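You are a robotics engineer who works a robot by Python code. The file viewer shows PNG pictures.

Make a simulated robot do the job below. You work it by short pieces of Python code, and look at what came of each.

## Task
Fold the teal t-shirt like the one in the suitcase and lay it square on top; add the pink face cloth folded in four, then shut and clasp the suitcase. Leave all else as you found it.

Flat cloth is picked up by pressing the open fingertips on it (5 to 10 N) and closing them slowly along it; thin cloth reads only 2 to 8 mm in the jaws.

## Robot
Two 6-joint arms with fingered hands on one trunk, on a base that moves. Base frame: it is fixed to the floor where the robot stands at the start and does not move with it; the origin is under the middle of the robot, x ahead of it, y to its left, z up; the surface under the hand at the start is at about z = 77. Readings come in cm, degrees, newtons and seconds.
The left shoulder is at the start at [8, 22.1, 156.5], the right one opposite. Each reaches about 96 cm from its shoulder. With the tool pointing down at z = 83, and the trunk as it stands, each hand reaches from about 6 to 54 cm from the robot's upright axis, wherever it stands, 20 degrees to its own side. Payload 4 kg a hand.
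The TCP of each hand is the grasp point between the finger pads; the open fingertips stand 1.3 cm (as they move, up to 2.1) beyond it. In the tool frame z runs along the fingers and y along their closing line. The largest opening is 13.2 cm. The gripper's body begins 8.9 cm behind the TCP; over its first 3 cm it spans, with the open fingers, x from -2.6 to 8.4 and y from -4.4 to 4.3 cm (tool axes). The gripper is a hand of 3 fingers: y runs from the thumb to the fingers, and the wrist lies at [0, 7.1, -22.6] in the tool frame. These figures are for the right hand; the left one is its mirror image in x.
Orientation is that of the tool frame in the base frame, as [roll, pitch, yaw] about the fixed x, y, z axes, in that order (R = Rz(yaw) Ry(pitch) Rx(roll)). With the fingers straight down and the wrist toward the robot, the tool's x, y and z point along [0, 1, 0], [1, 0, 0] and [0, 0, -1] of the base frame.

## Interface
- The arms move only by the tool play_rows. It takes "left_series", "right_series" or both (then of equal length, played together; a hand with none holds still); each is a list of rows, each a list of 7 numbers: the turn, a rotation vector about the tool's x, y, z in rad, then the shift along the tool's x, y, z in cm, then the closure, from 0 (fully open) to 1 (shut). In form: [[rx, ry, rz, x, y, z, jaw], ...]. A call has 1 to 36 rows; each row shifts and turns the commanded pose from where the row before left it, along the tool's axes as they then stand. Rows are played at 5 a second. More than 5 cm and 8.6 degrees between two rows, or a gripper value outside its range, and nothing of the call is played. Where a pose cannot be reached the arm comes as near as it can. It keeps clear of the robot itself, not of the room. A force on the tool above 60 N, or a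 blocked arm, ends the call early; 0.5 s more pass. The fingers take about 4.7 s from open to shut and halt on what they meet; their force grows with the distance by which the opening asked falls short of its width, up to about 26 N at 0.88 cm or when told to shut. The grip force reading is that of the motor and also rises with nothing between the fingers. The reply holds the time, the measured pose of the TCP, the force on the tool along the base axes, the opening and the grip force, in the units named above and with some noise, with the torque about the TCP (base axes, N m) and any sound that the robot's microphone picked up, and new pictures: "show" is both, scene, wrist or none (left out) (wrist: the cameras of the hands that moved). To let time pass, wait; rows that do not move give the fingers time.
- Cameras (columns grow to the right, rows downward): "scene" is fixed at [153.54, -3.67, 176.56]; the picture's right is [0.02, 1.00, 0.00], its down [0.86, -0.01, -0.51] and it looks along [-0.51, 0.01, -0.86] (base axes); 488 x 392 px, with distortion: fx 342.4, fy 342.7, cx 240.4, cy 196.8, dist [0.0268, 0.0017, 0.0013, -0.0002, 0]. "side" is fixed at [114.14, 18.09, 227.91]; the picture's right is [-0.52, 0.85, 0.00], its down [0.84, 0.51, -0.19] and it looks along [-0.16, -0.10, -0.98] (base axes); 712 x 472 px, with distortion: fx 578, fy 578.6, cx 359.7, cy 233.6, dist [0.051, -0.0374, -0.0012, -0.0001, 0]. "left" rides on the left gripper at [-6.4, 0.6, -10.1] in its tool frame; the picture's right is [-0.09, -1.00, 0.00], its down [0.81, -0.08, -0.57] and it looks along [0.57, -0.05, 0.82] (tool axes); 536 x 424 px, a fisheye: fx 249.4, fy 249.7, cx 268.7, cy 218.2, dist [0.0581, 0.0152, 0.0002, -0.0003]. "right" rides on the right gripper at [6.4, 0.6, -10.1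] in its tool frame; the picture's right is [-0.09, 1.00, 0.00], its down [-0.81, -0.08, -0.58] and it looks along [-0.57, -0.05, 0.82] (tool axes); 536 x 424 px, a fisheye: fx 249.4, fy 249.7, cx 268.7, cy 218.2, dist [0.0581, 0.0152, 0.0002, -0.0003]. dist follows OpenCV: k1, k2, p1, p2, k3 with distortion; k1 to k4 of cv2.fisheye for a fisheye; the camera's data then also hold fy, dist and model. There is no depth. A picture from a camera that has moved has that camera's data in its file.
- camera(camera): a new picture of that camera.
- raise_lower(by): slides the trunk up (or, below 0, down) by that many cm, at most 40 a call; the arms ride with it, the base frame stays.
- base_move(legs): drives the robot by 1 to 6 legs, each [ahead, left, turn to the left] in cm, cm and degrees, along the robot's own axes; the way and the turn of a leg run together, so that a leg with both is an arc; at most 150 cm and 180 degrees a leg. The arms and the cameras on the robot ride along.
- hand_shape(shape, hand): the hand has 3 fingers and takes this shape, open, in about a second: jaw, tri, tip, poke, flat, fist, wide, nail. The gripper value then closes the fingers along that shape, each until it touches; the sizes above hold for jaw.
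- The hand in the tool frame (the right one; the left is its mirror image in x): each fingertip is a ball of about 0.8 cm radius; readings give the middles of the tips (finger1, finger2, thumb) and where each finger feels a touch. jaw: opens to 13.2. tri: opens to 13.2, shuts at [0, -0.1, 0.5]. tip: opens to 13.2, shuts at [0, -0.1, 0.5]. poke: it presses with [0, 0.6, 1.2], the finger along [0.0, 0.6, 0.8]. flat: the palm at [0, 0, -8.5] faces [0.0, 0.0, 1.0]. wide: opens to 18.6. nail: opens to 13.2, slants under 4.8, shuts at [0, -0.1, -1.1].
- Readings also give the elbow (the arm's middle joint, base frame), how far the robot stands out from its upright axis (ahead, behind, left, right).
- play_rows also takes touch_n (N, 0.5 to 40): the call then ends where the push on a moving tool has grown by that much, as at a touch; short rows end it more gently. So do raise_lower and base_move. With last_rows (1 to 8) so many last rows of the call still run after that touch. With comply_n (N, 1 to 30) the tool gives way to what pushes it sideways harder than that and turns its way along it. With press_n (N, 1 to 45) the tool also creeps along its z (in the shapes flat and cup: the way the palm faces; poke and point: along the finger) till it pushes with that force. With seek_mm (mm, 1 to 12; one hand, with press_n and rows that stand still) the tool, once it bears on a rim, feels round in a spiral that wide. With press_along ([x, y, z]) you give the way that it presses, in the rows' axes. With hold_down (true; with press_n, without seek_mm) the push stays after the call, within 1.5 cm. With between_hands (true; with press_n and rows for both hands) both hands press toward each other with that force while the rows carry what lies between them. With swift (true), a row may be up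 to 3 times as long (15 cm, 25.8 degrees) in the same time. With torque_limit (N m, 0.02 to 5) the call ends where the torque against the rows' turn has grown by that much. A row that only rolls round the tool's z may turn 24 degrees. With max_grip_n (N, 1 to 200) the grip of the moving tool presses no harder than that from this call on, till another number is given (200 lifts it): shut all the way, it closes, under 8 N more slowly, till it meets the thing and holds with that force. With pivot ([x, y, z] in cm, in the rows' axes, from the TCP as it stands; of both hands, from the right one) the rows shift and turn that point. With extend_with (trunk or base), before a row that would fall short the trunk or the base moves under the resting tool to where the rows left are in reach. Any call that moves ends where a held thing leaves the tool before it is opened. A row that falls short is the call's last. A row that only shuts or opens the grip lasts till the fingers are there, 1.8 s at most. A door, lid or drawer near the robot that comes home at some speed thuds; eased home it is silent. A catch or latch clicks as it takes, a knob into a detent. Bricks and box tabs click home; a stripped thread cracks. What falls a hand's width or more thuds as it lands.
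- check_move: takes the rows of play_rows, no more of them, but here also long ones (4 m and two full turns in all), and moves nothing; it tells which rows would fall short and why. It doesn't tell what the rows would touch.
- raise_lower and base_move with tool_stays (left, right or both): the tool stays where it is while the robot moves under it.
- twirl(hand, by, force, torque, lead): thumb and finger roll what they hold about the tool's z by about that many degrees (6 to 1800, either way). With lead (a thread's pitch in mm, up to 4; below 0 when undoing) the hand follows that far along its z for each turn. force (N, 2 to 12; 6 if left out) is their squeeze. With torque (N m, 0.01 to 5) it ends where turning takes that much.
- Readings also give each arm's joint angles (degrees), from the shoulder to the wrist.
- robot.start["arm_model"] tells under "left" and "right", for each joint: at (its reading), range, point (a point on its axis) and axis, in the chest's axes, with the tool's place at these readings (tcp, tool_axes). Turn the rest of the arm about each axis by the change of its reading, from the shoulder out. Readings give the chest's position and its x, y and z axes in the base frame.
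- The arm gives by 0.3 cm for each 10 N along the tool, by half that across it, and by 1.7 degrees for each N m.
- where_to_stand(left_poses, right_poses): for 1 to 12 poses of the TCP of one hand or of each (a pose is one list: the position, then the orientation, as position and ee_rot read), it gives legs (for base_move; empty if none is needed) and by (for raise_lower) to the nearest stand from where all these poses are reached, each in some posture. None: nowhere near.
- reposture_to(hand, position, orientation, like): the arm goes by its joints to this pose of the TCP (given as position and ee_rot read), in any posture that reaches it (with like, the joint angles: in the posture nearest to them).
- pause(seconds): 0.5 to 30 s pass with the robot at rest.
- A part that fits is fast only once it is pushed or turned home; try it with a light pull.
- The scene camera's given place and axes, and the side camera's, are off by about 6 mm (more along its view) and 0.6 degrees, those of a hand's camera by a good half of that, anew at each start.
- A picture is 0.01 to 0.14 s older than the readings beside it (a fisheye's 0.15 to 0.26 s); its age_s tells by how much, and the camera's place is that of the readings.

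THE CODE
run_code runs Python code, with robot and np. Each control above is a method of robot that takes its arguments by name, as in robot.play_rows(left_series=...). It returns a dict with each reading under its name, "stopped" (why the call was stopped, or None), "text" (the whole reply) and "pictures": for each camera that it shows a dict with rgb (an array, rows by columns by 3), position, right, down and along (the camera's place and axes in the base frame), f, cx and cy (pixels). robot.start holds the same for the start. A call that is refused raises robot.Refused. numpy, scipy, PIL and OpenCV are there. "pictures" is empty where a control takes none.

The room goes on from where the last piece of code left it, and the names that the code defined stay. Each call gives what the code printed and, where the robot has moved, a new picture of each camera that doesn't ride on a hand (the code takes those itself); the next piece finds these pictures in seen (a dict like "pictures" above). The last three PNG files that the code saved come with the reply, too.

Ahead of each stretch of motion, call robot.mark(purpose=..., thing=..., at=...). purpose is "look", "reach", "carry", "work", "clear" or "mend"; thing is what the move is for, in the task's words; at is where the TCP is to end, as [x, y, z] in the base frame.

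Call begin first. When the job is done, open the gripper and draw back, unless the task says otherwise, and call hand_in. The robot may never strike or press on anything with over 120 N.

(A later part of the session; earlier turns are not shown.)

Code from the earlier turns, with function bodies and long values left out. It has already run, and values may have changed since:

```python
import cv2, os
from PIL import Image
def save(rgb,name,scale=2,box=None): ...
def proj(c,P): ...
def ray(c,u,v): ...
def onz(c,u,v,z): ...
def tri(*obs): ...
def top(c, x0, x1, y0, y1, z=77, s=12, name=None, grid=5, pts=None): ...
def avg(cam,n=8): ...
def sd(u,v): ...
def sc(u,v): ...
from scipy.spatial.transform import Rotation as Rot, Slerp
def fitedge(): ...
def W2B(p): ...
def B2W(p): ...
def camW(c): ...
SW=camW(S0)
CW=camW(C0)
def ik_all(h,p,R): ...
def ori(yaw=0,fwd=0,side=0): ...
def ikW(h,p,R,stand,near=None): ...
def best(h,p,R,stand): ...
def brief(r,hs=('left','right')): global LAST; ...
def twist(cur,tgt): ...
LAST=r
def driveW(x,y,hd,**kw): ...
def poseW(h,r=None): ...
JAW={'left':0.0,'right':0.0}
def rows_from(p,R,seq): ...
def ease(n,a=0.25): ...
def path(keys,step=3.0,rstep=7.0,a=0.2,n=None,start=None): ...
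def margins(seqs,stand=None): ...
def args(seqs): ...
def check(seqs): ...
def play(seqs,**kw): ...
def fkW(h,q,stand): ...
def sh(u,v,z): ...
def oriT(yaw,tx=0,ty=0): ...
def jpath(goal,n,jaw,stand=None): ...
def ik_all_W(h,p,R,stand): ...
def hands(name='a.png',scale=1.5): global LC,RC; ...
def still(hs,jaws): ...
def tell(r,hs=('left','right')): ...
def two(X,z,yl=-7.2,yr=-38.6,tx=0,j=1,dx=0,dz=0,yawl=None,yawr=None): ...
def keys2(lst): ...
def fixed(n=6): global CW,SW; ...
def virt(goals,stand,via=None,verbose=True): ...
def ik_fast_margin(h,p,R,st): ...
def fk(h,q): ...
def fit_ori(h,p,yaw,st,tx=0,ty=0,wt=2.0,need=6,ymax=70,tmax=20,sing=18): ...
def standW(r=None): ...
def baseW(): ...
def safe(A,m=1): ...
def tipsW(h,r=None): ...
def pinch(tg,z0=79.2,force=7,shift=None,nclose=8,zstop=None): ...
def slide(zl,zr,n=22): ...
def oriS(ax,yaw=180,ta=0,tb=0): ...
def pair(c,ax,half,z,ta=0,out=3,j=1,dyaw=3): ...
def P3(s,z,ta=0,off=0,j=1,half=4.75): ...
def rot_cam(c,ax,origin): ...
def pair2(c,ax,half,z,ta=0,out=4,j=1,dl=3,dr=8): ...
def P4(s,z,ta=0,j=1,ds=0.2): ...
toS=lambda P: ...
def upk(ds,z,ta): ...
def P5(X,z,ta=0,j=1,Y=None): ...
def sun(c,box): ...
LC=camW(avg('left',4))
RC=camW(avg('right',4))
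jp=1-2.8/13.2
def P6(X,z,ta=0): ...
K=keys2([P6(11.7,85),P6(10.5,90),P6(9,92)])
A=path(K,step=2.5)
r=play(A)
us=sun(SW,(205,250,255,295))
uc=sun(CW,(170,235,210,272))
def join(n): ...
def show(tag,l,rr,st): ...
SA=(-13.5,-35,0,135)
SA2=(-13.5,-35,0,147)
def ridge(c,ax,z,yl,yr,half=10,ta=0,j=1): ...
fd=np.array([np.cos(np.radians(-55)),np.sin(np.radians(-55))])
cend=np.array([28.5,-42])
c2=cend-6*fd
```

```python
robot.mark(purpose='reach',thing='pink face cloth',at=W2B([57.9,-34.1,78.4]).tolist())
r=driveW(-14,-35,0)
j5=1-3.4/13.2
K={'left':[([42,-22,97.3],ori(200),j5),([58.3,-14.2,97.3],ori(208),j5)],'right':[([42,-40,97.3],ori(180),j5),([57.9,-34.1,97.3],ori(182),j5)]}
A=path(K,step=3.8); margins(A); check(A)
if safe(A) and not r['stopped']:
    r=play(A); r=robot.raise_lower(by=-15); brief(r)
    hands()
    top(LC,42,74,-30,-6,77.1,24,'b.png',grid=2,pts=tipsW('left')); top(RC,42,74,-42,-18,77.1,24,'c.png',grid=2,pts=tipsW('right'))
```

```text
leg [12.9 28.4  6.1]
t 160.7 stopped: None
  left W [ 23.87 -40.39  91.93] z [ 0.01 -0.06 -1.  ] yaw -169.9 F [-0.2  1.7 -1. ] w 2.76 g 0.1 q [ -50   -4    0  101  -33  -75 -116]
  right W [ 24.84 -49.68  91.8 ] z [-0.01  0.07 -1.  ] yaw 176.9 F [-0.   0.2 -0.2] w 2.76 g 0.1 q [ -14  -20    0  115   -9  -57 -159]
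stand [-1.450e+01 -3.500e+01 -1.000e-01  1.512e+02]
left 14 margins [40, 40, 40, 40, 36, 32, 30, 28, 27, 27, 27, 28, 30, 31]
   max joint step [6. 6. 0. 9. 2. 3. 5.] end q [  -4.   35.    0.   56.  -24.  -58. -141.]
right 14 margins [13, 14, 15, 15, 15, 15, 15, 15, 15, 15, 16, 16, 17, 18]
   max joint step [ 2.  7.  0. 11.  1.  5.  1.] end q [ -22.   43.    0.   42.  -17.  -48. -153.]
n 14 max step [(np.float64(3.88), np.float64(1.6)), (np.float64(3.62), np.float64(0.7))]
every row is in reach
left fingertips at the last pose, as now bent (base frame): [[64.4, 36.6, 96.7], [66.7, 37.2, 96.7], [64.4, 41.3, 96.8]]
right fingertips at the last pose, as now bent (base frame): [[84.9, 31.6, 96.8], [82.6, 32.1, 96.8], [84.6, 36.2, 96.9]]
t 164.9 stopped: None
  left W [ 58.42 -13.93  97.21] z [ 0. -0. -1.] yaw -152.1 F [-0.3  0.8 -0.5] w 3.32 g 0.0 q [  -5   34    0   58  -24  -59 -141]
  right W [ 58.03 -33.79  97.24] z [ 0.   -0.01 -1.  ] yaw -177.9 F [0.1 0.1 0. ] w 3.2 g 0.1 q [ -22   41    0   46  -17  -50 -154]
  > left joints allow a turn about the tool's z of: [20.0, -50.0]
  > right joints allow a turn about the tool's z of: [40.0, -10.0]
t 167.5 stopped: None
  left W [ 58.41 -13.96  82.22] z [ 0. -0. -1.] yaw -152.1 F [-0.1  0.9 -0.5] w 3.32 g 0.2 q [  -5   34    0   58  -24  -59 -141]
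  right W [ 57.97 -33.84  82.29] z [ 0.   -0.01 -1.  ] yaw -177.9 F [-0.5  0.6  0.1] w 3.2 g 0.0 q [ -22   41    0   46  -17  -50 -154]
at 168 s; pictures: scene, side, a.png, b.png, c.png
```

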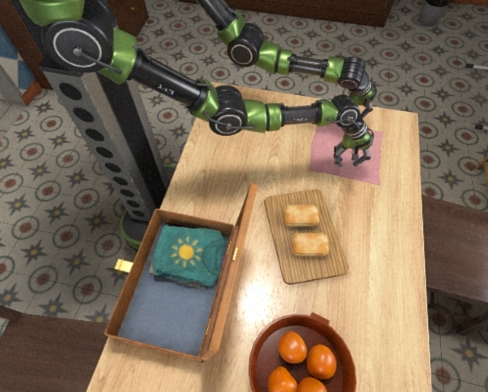

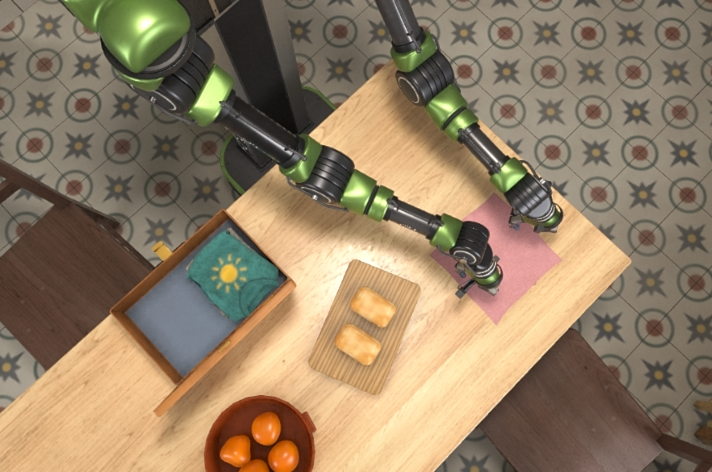

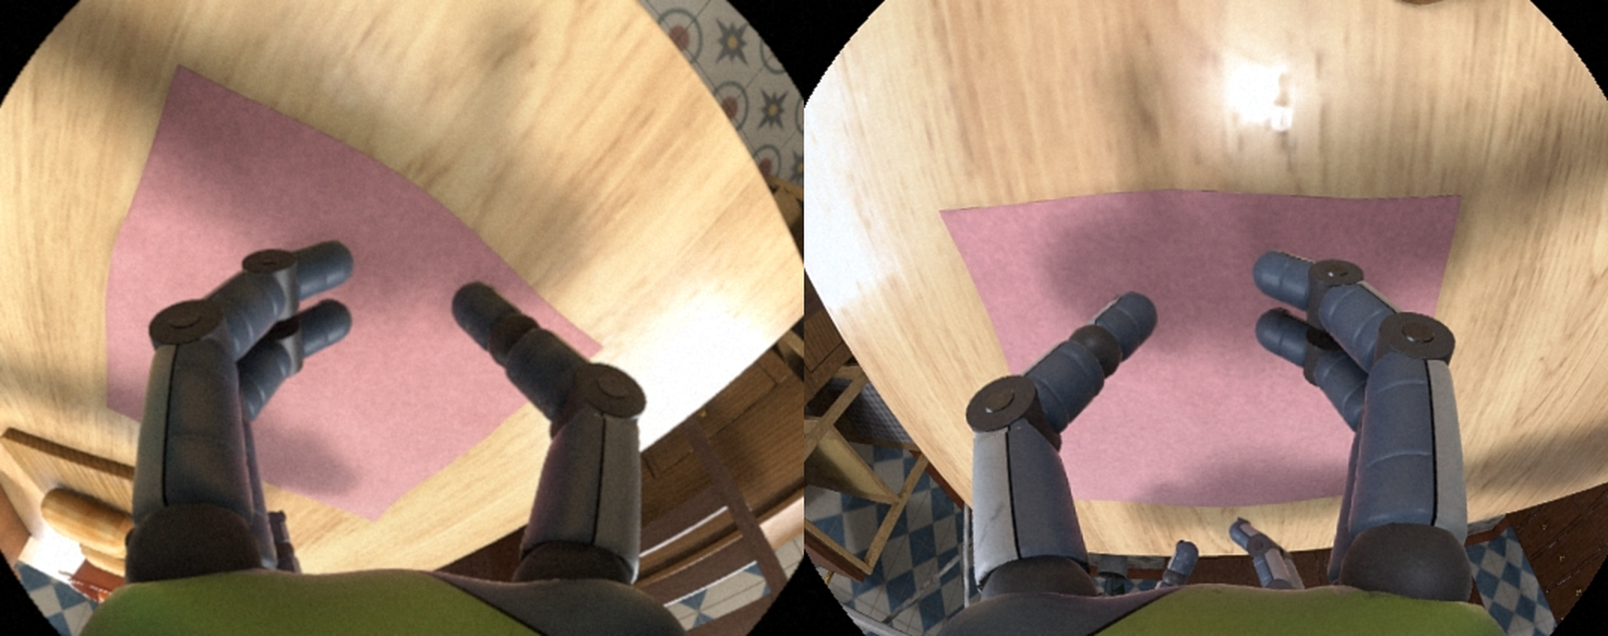

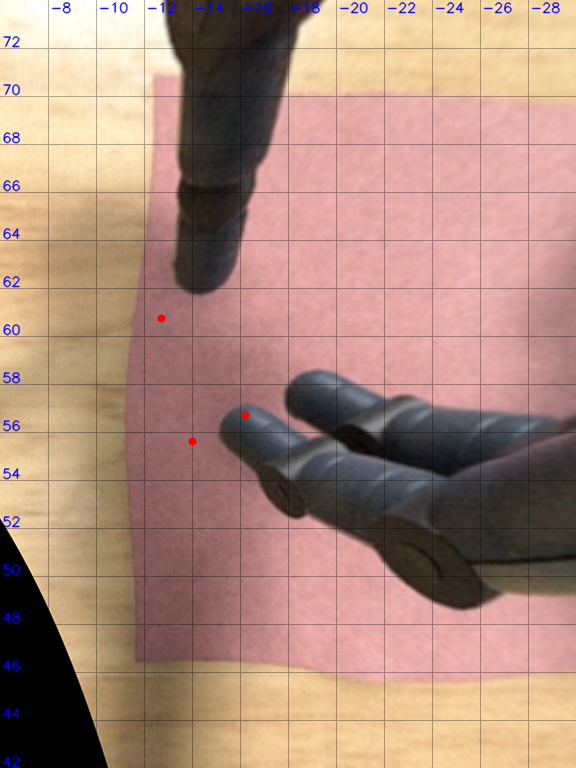

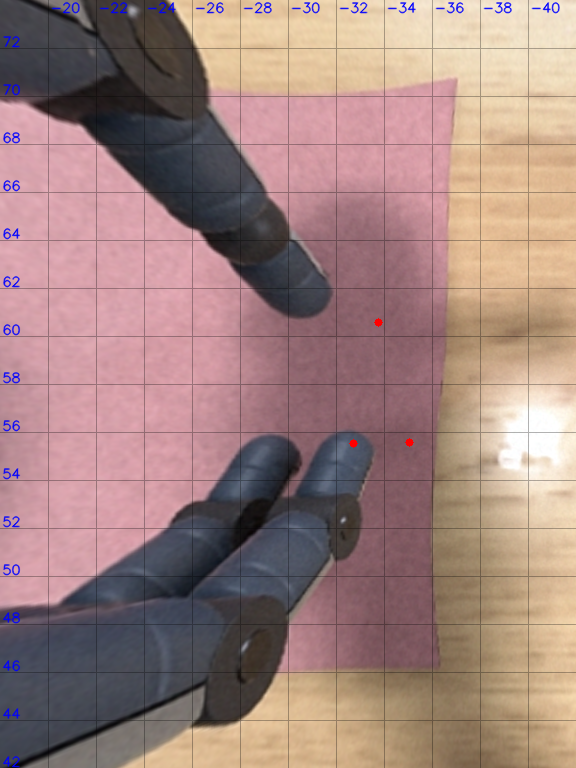

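```python
robot.mark(purpose='work',thing='pink face cloth',at=W2B([58.2,-34.1,78.3]).tolist())
r=pinch({'left':(58.45,-14.1,ori(206)),'right':(58.2,-34.1,ori(182))},z0=79.1,nclose=8)
hands()
```

```text
t 170.1 stopped: stopped in row 7 (right hand): the force on the tool changed by as much as was asked; the commanded pose now lies on the row's line, as far along as the tool got
  left W [ 58.46 -14.09  78.56] z [-0.  0. -1.] yaw -153.9 F [-0.1  0.8  0.5] w 3.36 g 0.1 q [  -5   35    0   50  -25  -52 -140]
  right W [ 58.33 -34.07  78.59] z [-0.  0. -1.] yaw -177.9 F [-0.3  0.3  0.4] w 3.28 g 0.1 q [ -21   44    0   33  -19  -40 -151]
  > left joints allow a turn about the tool's z of: [20.0, -40.0]
  > right joints allow a turn about the tool's z of: [20.0, -10.0]
  > stopped in row 7 (right hand): the force on the tool changed by as much as was asked; the commanded pose now lies on the row's line, as far along as the tool got
t 175.2 stopped: None
  left W [ 58.5  -14.24  78.27] z [ 0. -0. -1.] yaw -154.0 F [-1.6 -0.9  7. ] w 1.16 g 25.8 q [  -5   36    0   48  -25  -51 -139]
  right W [ 58.33 -34.07  78.3 ] z [ 0.    0.01 -1.  ] yaw -177.9 F [-0.8  1.7  7.7] w 1.12 g 25.4 q [ -21   46    0   30  -19  -39 -150]
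   left {'fingertips': [[-1.2, 0.81, 0.18], [1.18, 0.87, 0.32], [0.02, -0.63, 0.01]]}
   right {'fingertips': [[1.21, 0.99, 0.28], [-1.18, 0.85, 0.32], [0.04, -0.59, -0.2]]}
at 175 s; pictures: scene, side, a.png
```

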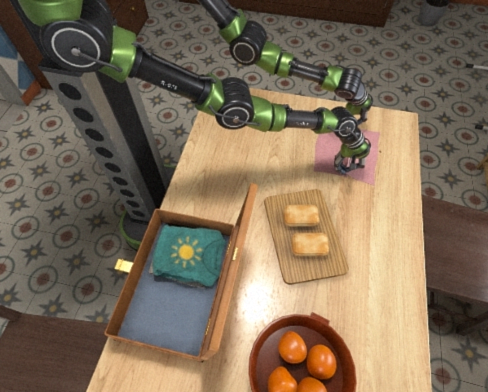

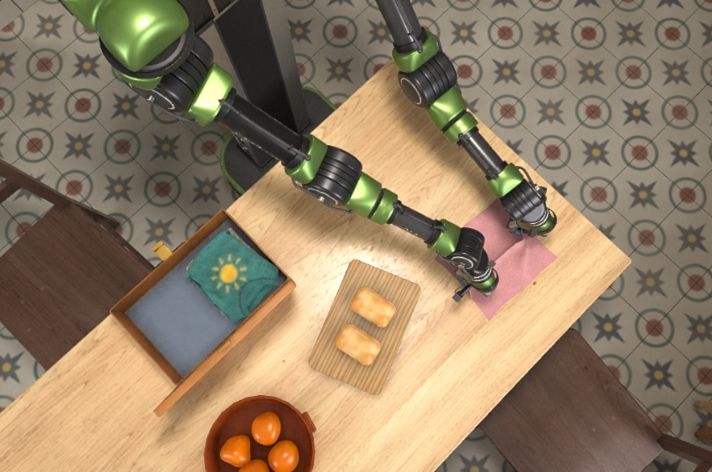

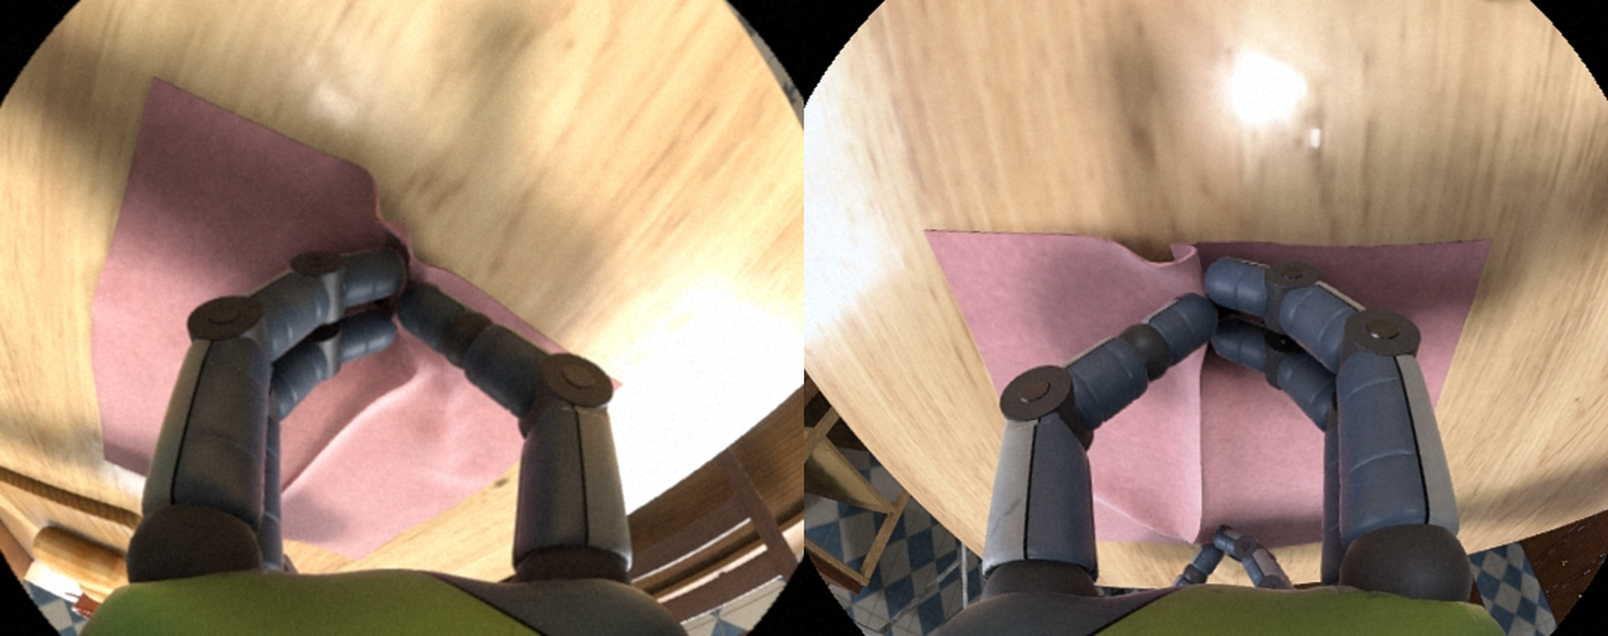

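```python
robot.mark(purpose='work',thing='pink face cloth',at=W2B([20.3,-47.7,79.2]).tolist())
r=robot.raise_lower(by=13); brief(r); hands(); fixed(3)
save(CW['rgb'],'b.png',7,(300,70,420,190)); save(SW['rgb'],'c.png',6,(430,150,600,330))
```

```text
t 176.4 stopped: the held thing left the tool; the commanded pose is now the measured one
  left W [ 58.54 -14.12  80.77] z [-0.  0. -1.] yaw -153.9 F [-0.2  0.7  0.1] w 0.88 g 25.9 q [  -5   36    0   46  -26  -49 -138]
  right W [ 58.34 -34.07  80.87] z [-0.  0. -1.] yaw -178.0 F [-0.6  0.4  1.1] w 0.56 g 25.6 q [ -21   47    0   26  -21  -36 -148]
at 177 s; pictures: scene, side, a.png, b.png, c.png
```

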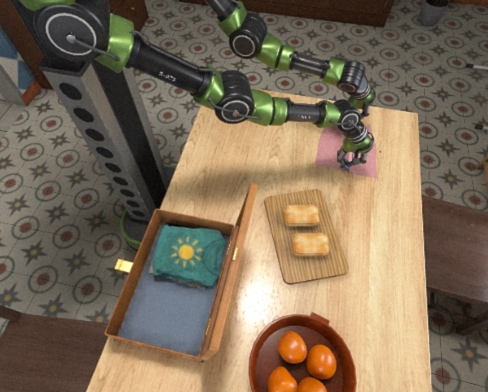

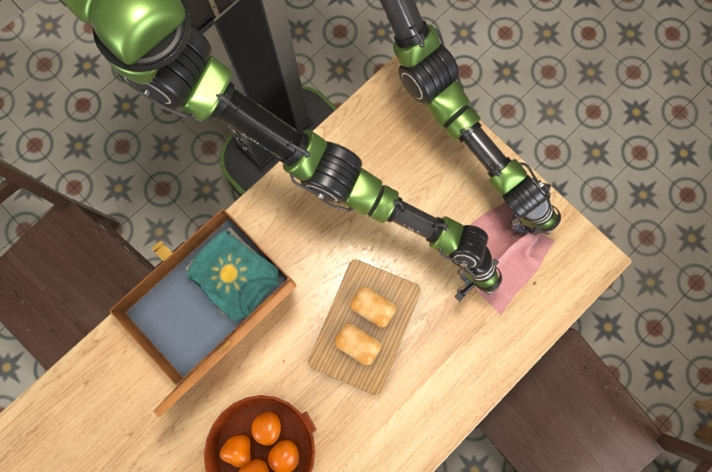

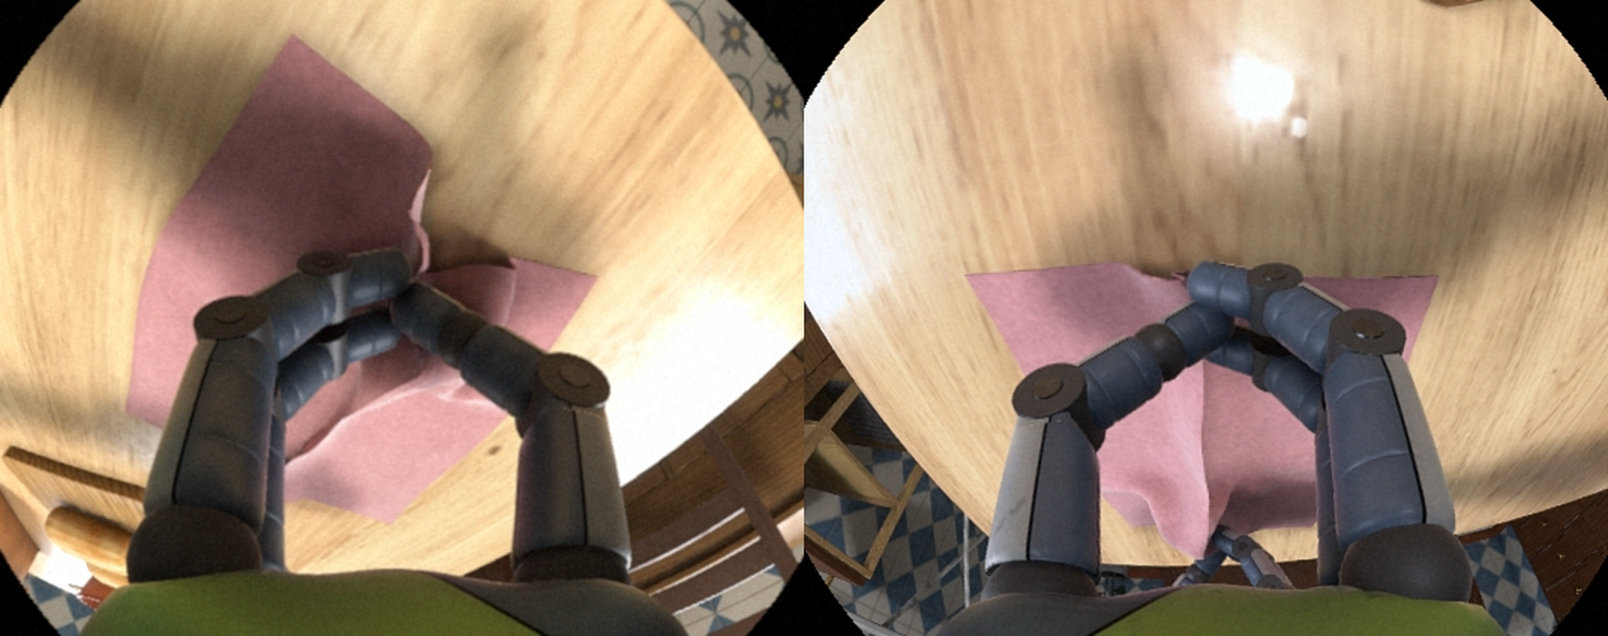

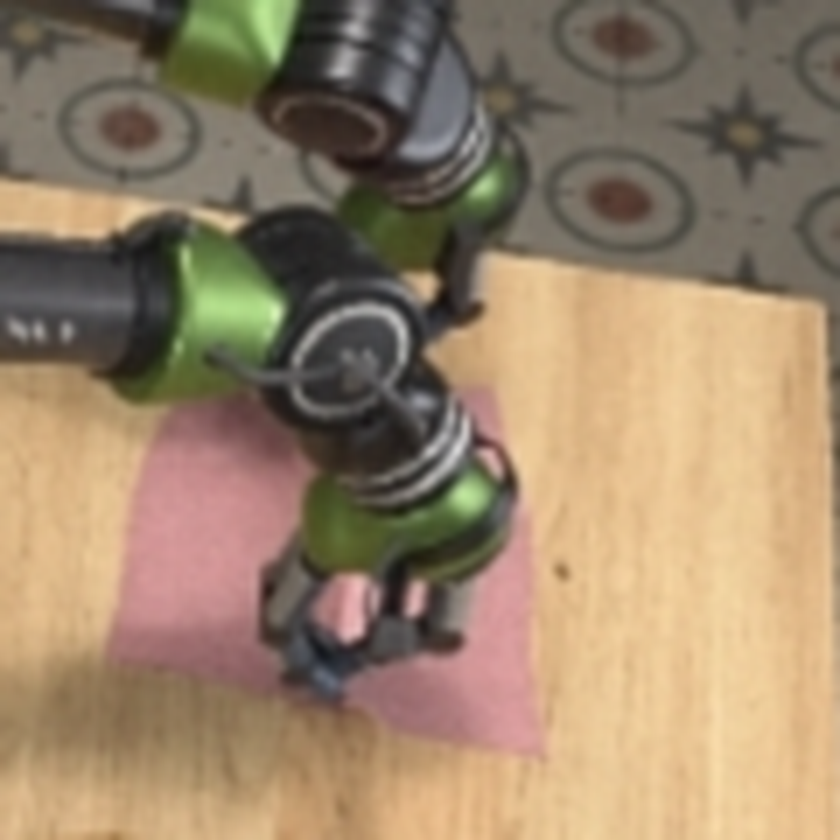

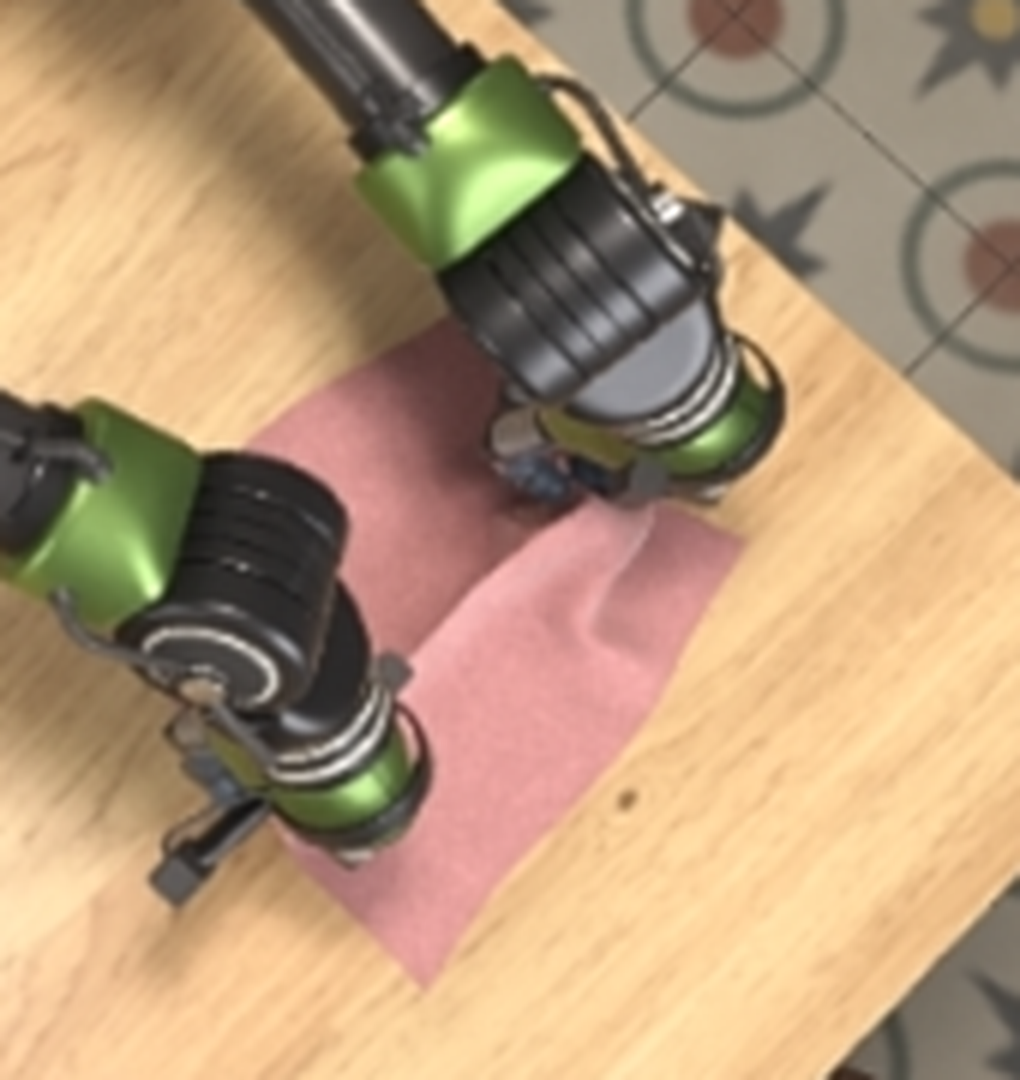

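```python
import inspect
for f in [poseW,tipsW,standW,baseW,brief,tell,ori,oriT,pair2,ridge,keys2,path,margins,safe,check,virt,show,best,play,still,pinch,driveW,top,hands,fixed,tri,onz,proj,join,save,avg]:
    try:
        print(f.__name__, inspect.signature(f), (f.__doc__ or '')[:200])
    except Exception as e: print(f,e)
print(JAW)
print(LAST['text'])
hands()
fixed(4)
```

```text
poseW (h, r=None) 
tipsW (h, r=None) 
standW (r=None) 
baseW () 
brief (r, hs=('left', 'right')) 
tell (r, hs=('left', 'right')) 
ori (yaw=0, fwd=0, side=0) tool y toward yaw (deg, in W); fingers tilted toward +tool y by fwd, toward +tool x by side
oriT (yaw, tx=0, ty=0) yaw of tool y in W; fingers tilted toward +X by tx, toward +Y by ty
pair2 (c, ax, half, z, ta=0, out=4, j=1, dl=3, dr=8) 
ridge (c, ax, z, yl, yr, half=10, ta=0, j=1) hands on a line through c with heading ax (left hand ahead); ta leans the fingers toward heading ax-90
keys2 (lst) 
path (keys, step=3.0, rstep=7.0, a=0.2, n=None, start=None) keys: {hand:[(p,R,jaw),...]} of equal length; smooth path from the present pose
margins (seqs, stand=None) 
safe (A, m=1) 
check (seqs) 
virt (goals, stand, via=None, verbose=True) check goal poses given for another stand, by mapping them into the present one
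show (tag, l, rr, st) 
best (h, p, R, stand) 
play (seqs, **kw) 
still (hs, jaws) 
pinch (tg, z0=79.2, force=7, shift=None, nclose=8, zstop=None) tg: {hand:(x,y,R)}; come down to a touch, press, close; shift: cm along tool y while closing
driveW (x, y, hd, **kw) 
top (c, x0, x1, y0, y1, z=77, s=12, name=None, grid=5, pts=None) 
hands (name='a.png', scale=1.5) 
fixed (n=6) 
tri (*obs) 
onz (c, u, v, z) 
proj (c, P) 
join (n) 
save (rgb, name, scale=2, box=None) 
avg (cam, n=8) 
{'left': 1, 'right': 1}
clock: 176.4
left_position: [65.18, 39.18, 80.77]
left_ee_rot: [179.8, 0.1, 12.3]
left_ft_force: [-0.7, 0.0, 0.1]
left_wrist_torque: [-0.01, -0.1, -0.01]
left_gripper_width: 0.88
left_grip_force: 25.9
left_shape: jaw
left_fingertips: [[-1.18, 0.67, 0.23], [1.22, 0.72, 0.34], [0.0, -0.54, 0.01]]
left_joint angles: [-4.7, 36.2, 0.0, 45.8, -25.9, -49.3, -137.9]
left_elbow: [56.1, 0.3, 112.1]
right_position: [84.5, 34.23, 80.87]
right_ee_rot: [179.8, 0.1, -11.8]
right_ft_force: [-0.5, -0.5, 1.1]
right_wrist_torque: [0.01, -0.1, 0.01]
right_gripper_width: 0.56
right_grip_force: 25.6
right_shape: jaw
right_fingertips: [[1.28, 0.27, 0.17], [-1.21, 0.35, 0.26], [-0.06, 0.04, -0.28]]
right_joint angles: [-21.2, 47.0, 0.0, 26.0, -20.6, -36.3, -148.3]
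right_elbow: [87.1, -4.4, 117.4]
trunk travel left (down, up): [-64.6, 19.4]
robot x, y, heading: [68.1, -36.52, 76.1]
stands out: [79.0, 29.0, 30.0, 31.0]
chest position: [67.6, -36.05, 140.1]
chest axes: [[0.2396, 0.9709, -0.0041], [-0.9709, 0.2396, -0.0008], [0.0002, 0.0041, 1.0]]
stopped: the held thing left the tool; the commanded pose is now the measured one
at 177 s; pictures: a.png
```

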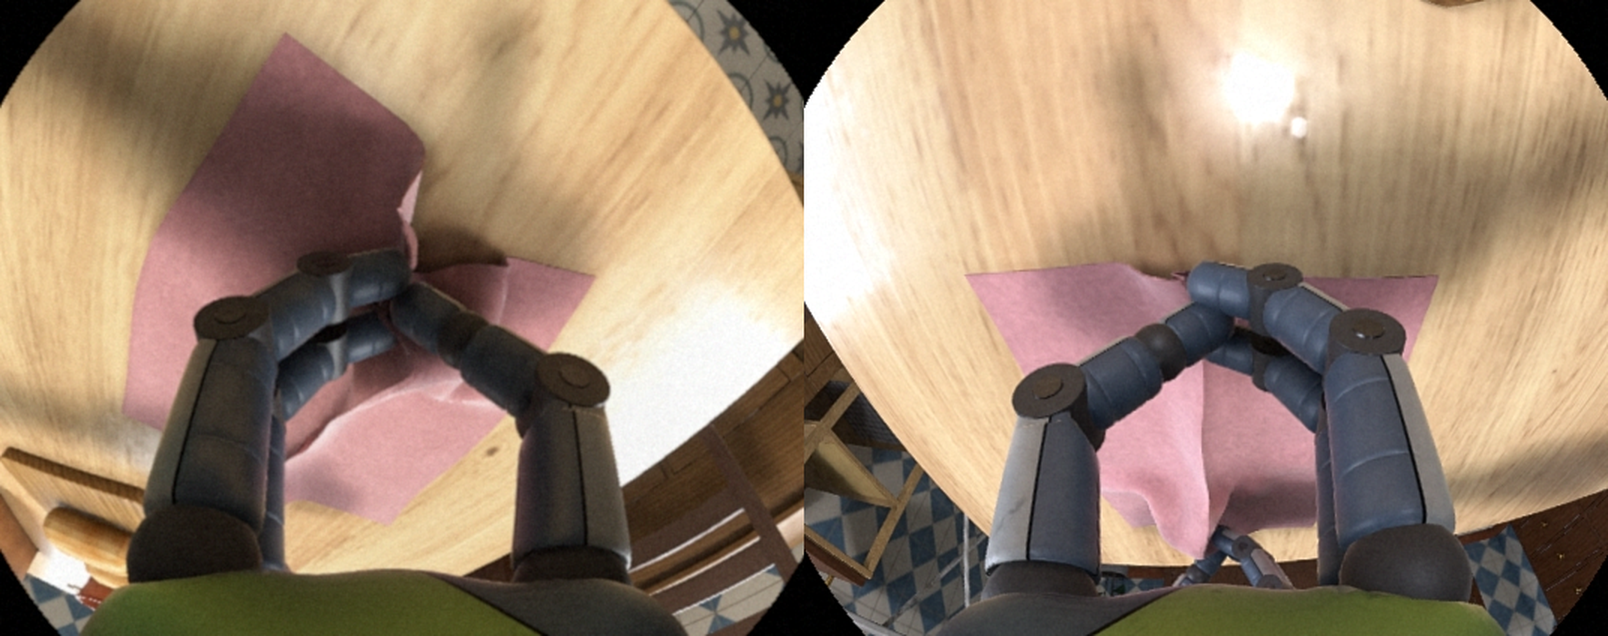

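```python
print(baseW(), standW())
top(SW,0,80,-70,5,z=77,s=10,name='b.png')
top(CW,0,80,-70,5,z=77,s=10,name='c.png')
```

```text
[-14.2794799  -35.01692239  -0.1       ] (np.float64(-13.942313514919292), np.float64(-34.419244527614175), -0.10000000000000853, np.float64(139.79999999999995))
at 177 s; pictures: b.png, c.png
```

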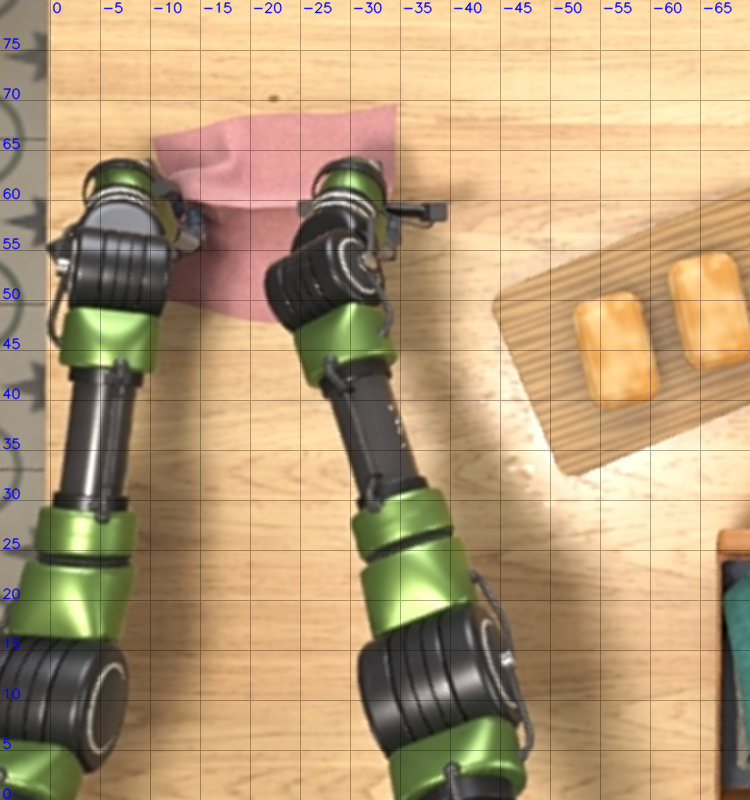

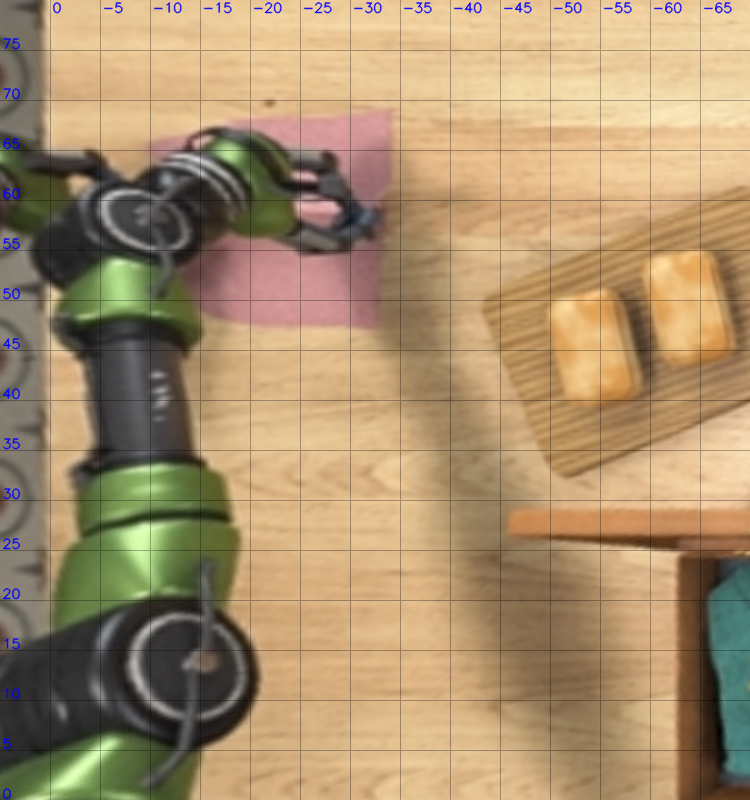

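```python
print(baseW(), standW(), poseW('left')[0], poseW('right')[0])
hands()
top(RC,40,75,-42,-7,z=77.2,s=22,name='b.png')
top(LC,40,75,-42,-7,z=77.2,s=22,name='c.png')
```

```text
[-14.2794799  -35.01692239  -0.1       ] (np.float64(-13.942313514919292), np.float64(-34.419244527614175), -0.10000000000000853, np.float64(139.79999999999995)) [ 58.5388674  -14.12422756  80.77      ] [ 58.34021911 -34.06728246  80.87      ]
at 177 s; pictures: a.png, b.png, c.png
```

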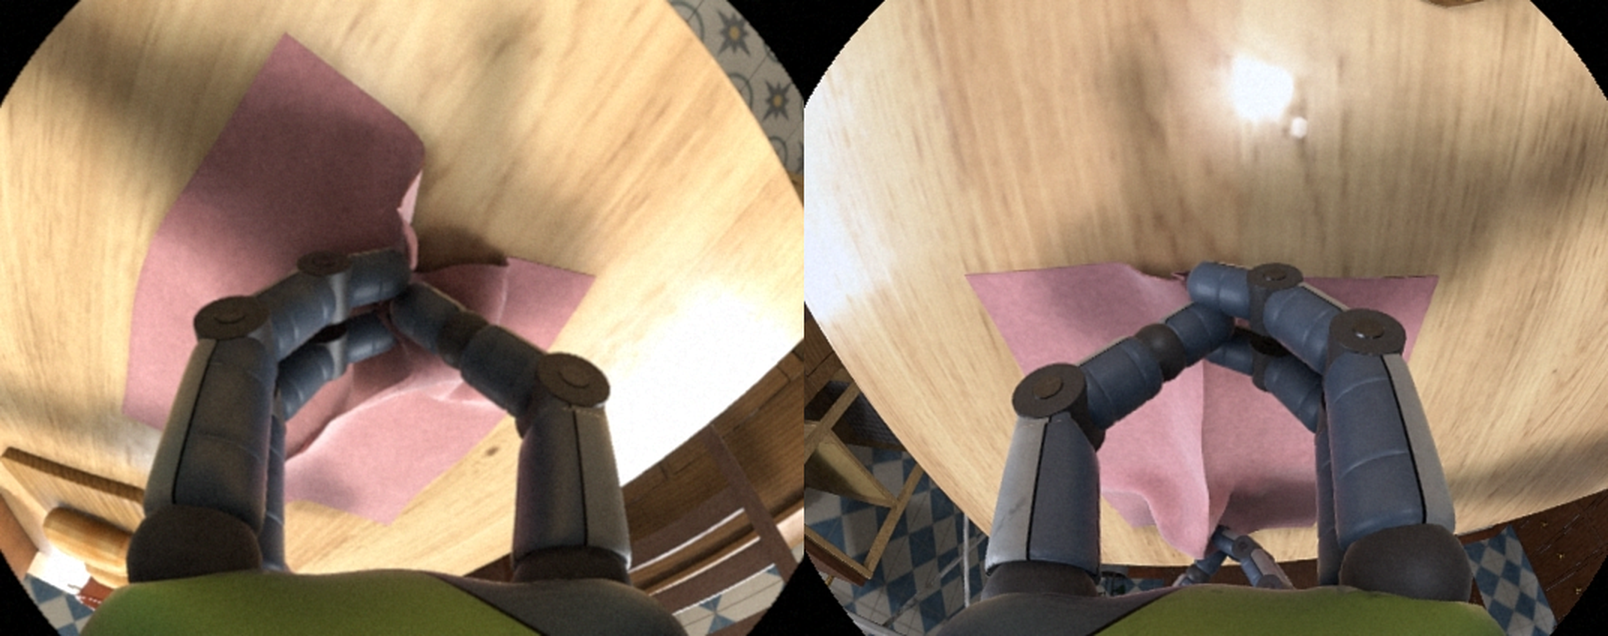

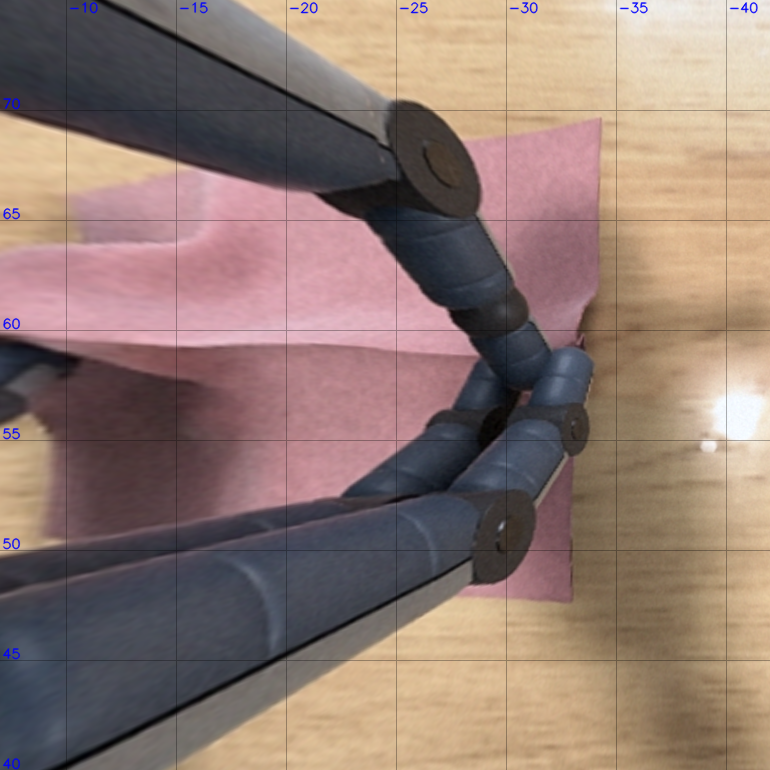

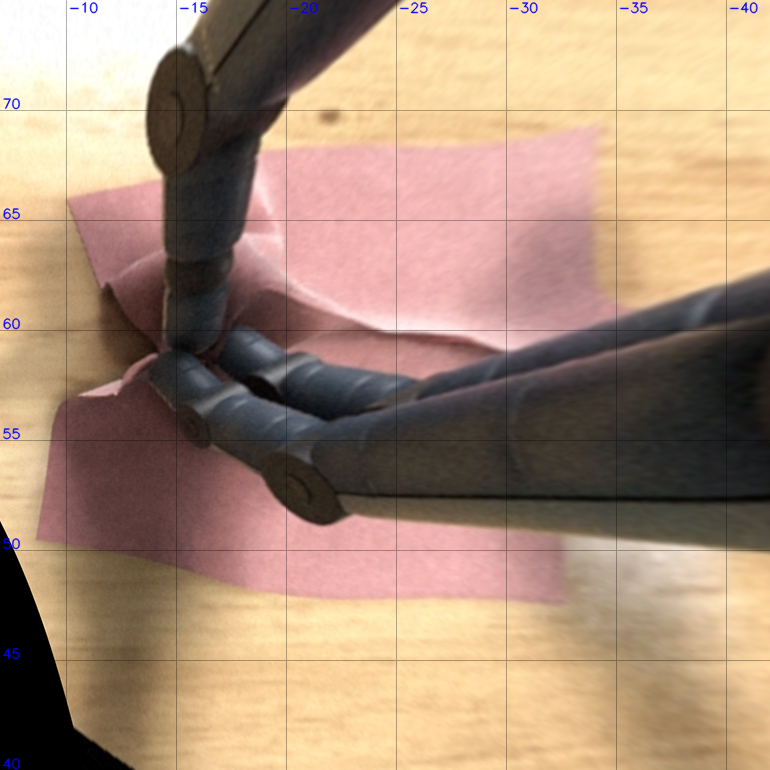

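```python
st=standW()
for dz in (0,-2.3,-4,-5):
    for yaw in (182,176,170):
        s=(st[0],st[1],st[2],st[3]+dz)
        q,g=best('right',[58.65,-30.9,78.2],ori(yaw),s)
        print(dz,yaw,None if q is None else q.round(),round(g,1))
A=path({'right':[([58.65,-30.9,80.6],ori(180),1-4/13.2),([58.65,-30.9,78.2],ori(180),1-4/13.2)]})
check(A)
```

```text
0 182 None -99
0 176 None -99
0 170 None -99
-2.3 182 None -99
-2.3 176 None -99
-2.3 170 None -99
-4 182 None -99
-4 176 None -99
-4 170 None -99
-5 182 [ -24.   52.    0.   20.  -24.  -36. -144.] 18.0
-5 176 None -99
-5 170 None -99
n 9 max step [(np.float64(1.43), np.float64(0.3))]
right hand would fall short: row 5, 8, 9 (row 5: the arm is stretched; short by 0.5 cm and 0.0 degrees; the last pose is in reach with the trunk moved by -5.0 cm; with extend_with the robot looks for a place from which the rows are in reach)
right fingertips at the last pose, as now bent (base frame): [[82.5, 34.4, 77.8], [80.2, 35.0, 77.8], [81.6, 35.6, 78.1]]
at 177 s; pictures: scene, side
```

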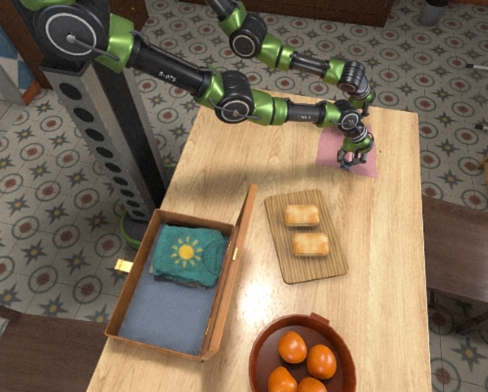

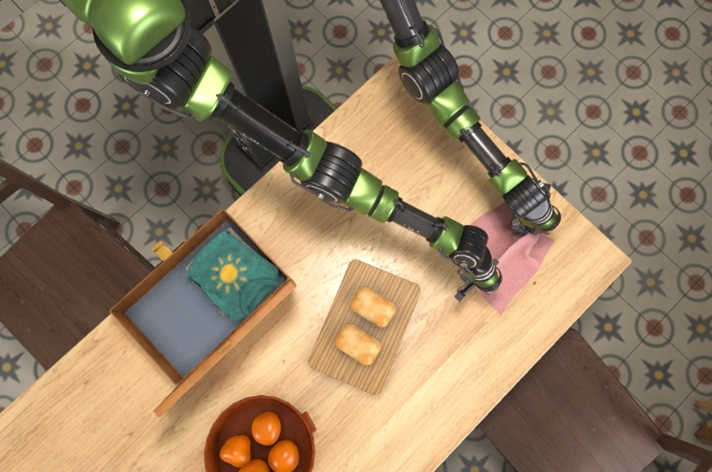

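```python
robot.mark(purpose='mend',thing='pink face cloth',at=W2B([58.65,-31.0,78.4]).tolist())
r=robot.raise_lower(by=-6,tool_stays='both'); brief(r); print(standW())
A=path({'right':[([58.65,-31.0,80.4],ori(182),1-4.4/13.2)]})
margins(A); print(best('right',[58.65,-31,78.0],ori(182),standW()))
if safe(A):
    r=play(A)
    hands()
```

```text
t 178.6 stopped: None
  left W [ 58.45 -14.1   80.91] z [-0.  0. -1.] yaw -153.9 F [ 0.1 -0.4  0.1] w 0.76 g 25.6 q [  -5   34    0   62  -22  -62 -144]
  right W [ 58.26 -34.08  81.03] z [-0.  0. -1.] yaw -177.9 F [0.  0.2 0. ] w 0.0 g 5.4 q [ -21   40    0   50  -15  -53 -156]
(np.float64(-14.005522245361393), np.float64(-34.45536455524287), -0.10000000000000853, np.float64(132.98999999999995))
right 8 margins [16, 17, 17, 18, 19, 20, 21, 21]
   max joint step [0. 1. 0. 2. 1. 1. 1.] end q [ -24.   46.    0.   39.  -18.  -48. -151.]
(array([ -23.69726576,   48.33471895,    0.        ,   30.14171952,
        -20.5763551 ,  -42.20951726, -147.60944824]), np.float64(24.39055175979098))
t 180.8 stopped: None
  right W [ 58.68 -31.07  80.35] z [-0.  0. -1.] yaw -177.9 F [ 0.1 -0.3  0. ] w 4.48 g 0.0 q [ -24   45    0   41  -18  -49 -151]
  > right joints allow a turn about the tool's z of: [30.0, -10.0]
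at 181 s; pictures: scene, side, a.png
```

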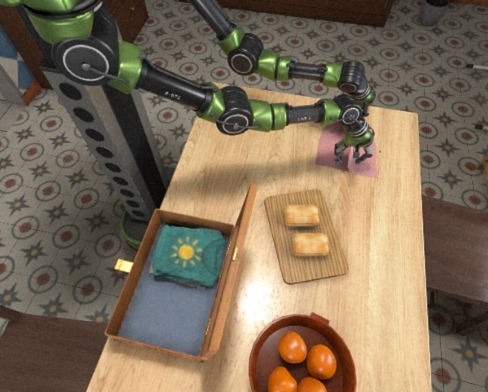

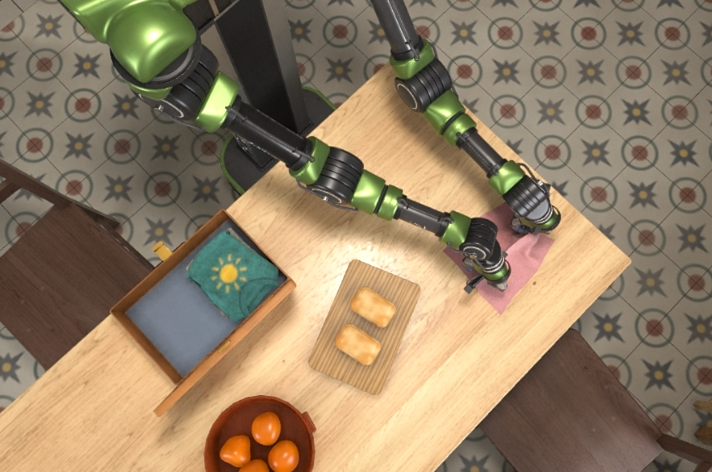

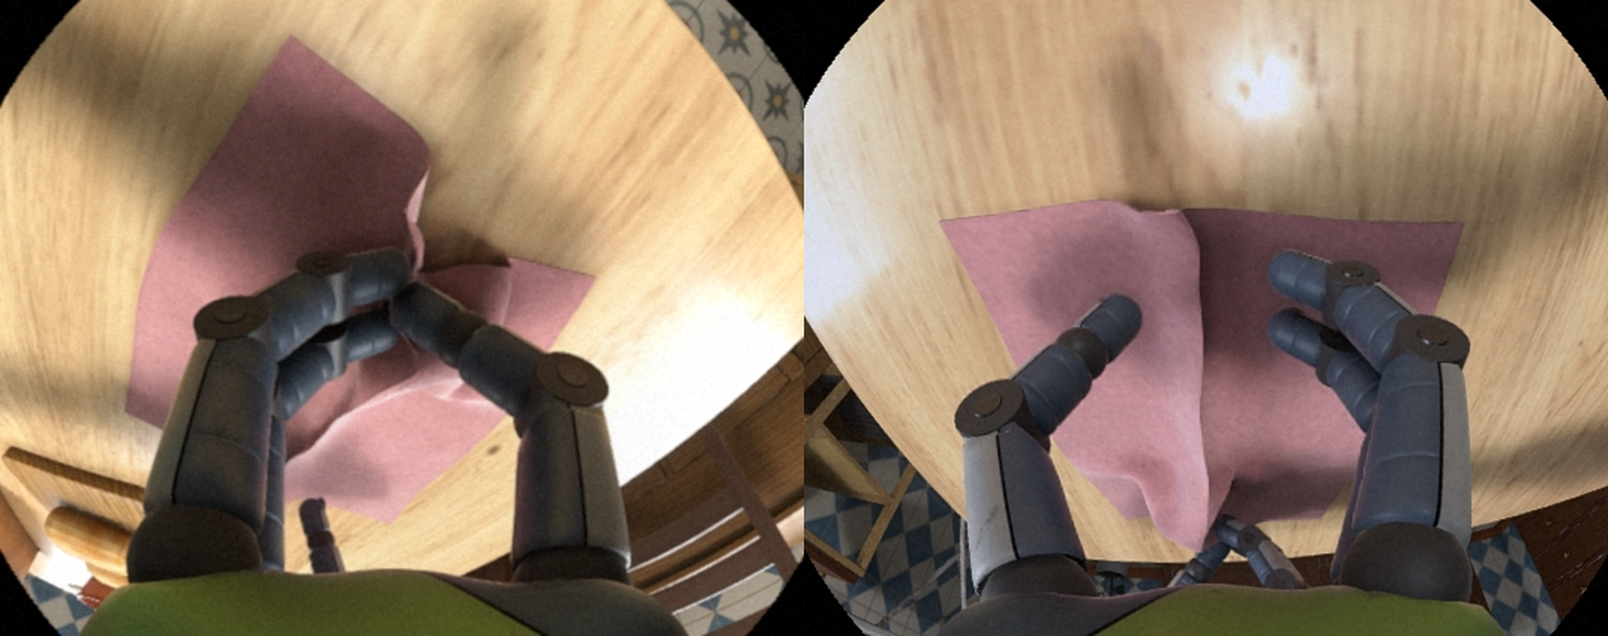

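```python
r=pinch({'right':(58.65,-31.0,ori(182))},z0=79.2,force=7,nclose=9)
hands()
top(RC,40,75,-42,-7,z=77.2,s=22,name='b.png')
```

```text
t 182.9 stopped: stopped in row 8 (right hand): the force on the tool changed by as much as was asked; the commanded pose now lies on the row's line, as far along as the tool got
  right W [ 58.69 -30.98  78.52] z [-0.   -0.01 -1.  ] yaw -177.9 F [-0.1  0.7  1.3] w 4.48 g 0.0 q [ -24   47    0   34  -20  -45 -149]
  > right joints allow a turn about the tool's z of: [20.0, -10.0]
  > stopped in row 8 (right hand): the force on the tool changed by as much as was asked; the commanded pose now lies on the row's line, as far along as the tool got
t 188.4 stopped: None
  right W [ 58.72 -30.92  78.29] z [ 0. -0. -1.] yaw -177.9 F [-0.4  0.8  6.3] w 0.68 g 26.0 q [ -24   47    0   33  -20  -44 -148]
   right {'fingertips': [[1.28, 0.71, 0.37], [-1.17, 0.66, 0.24], [0.04, -0.61, 0.06]]}
at 188 s; pictures: scene, side, a.png, b.png
```

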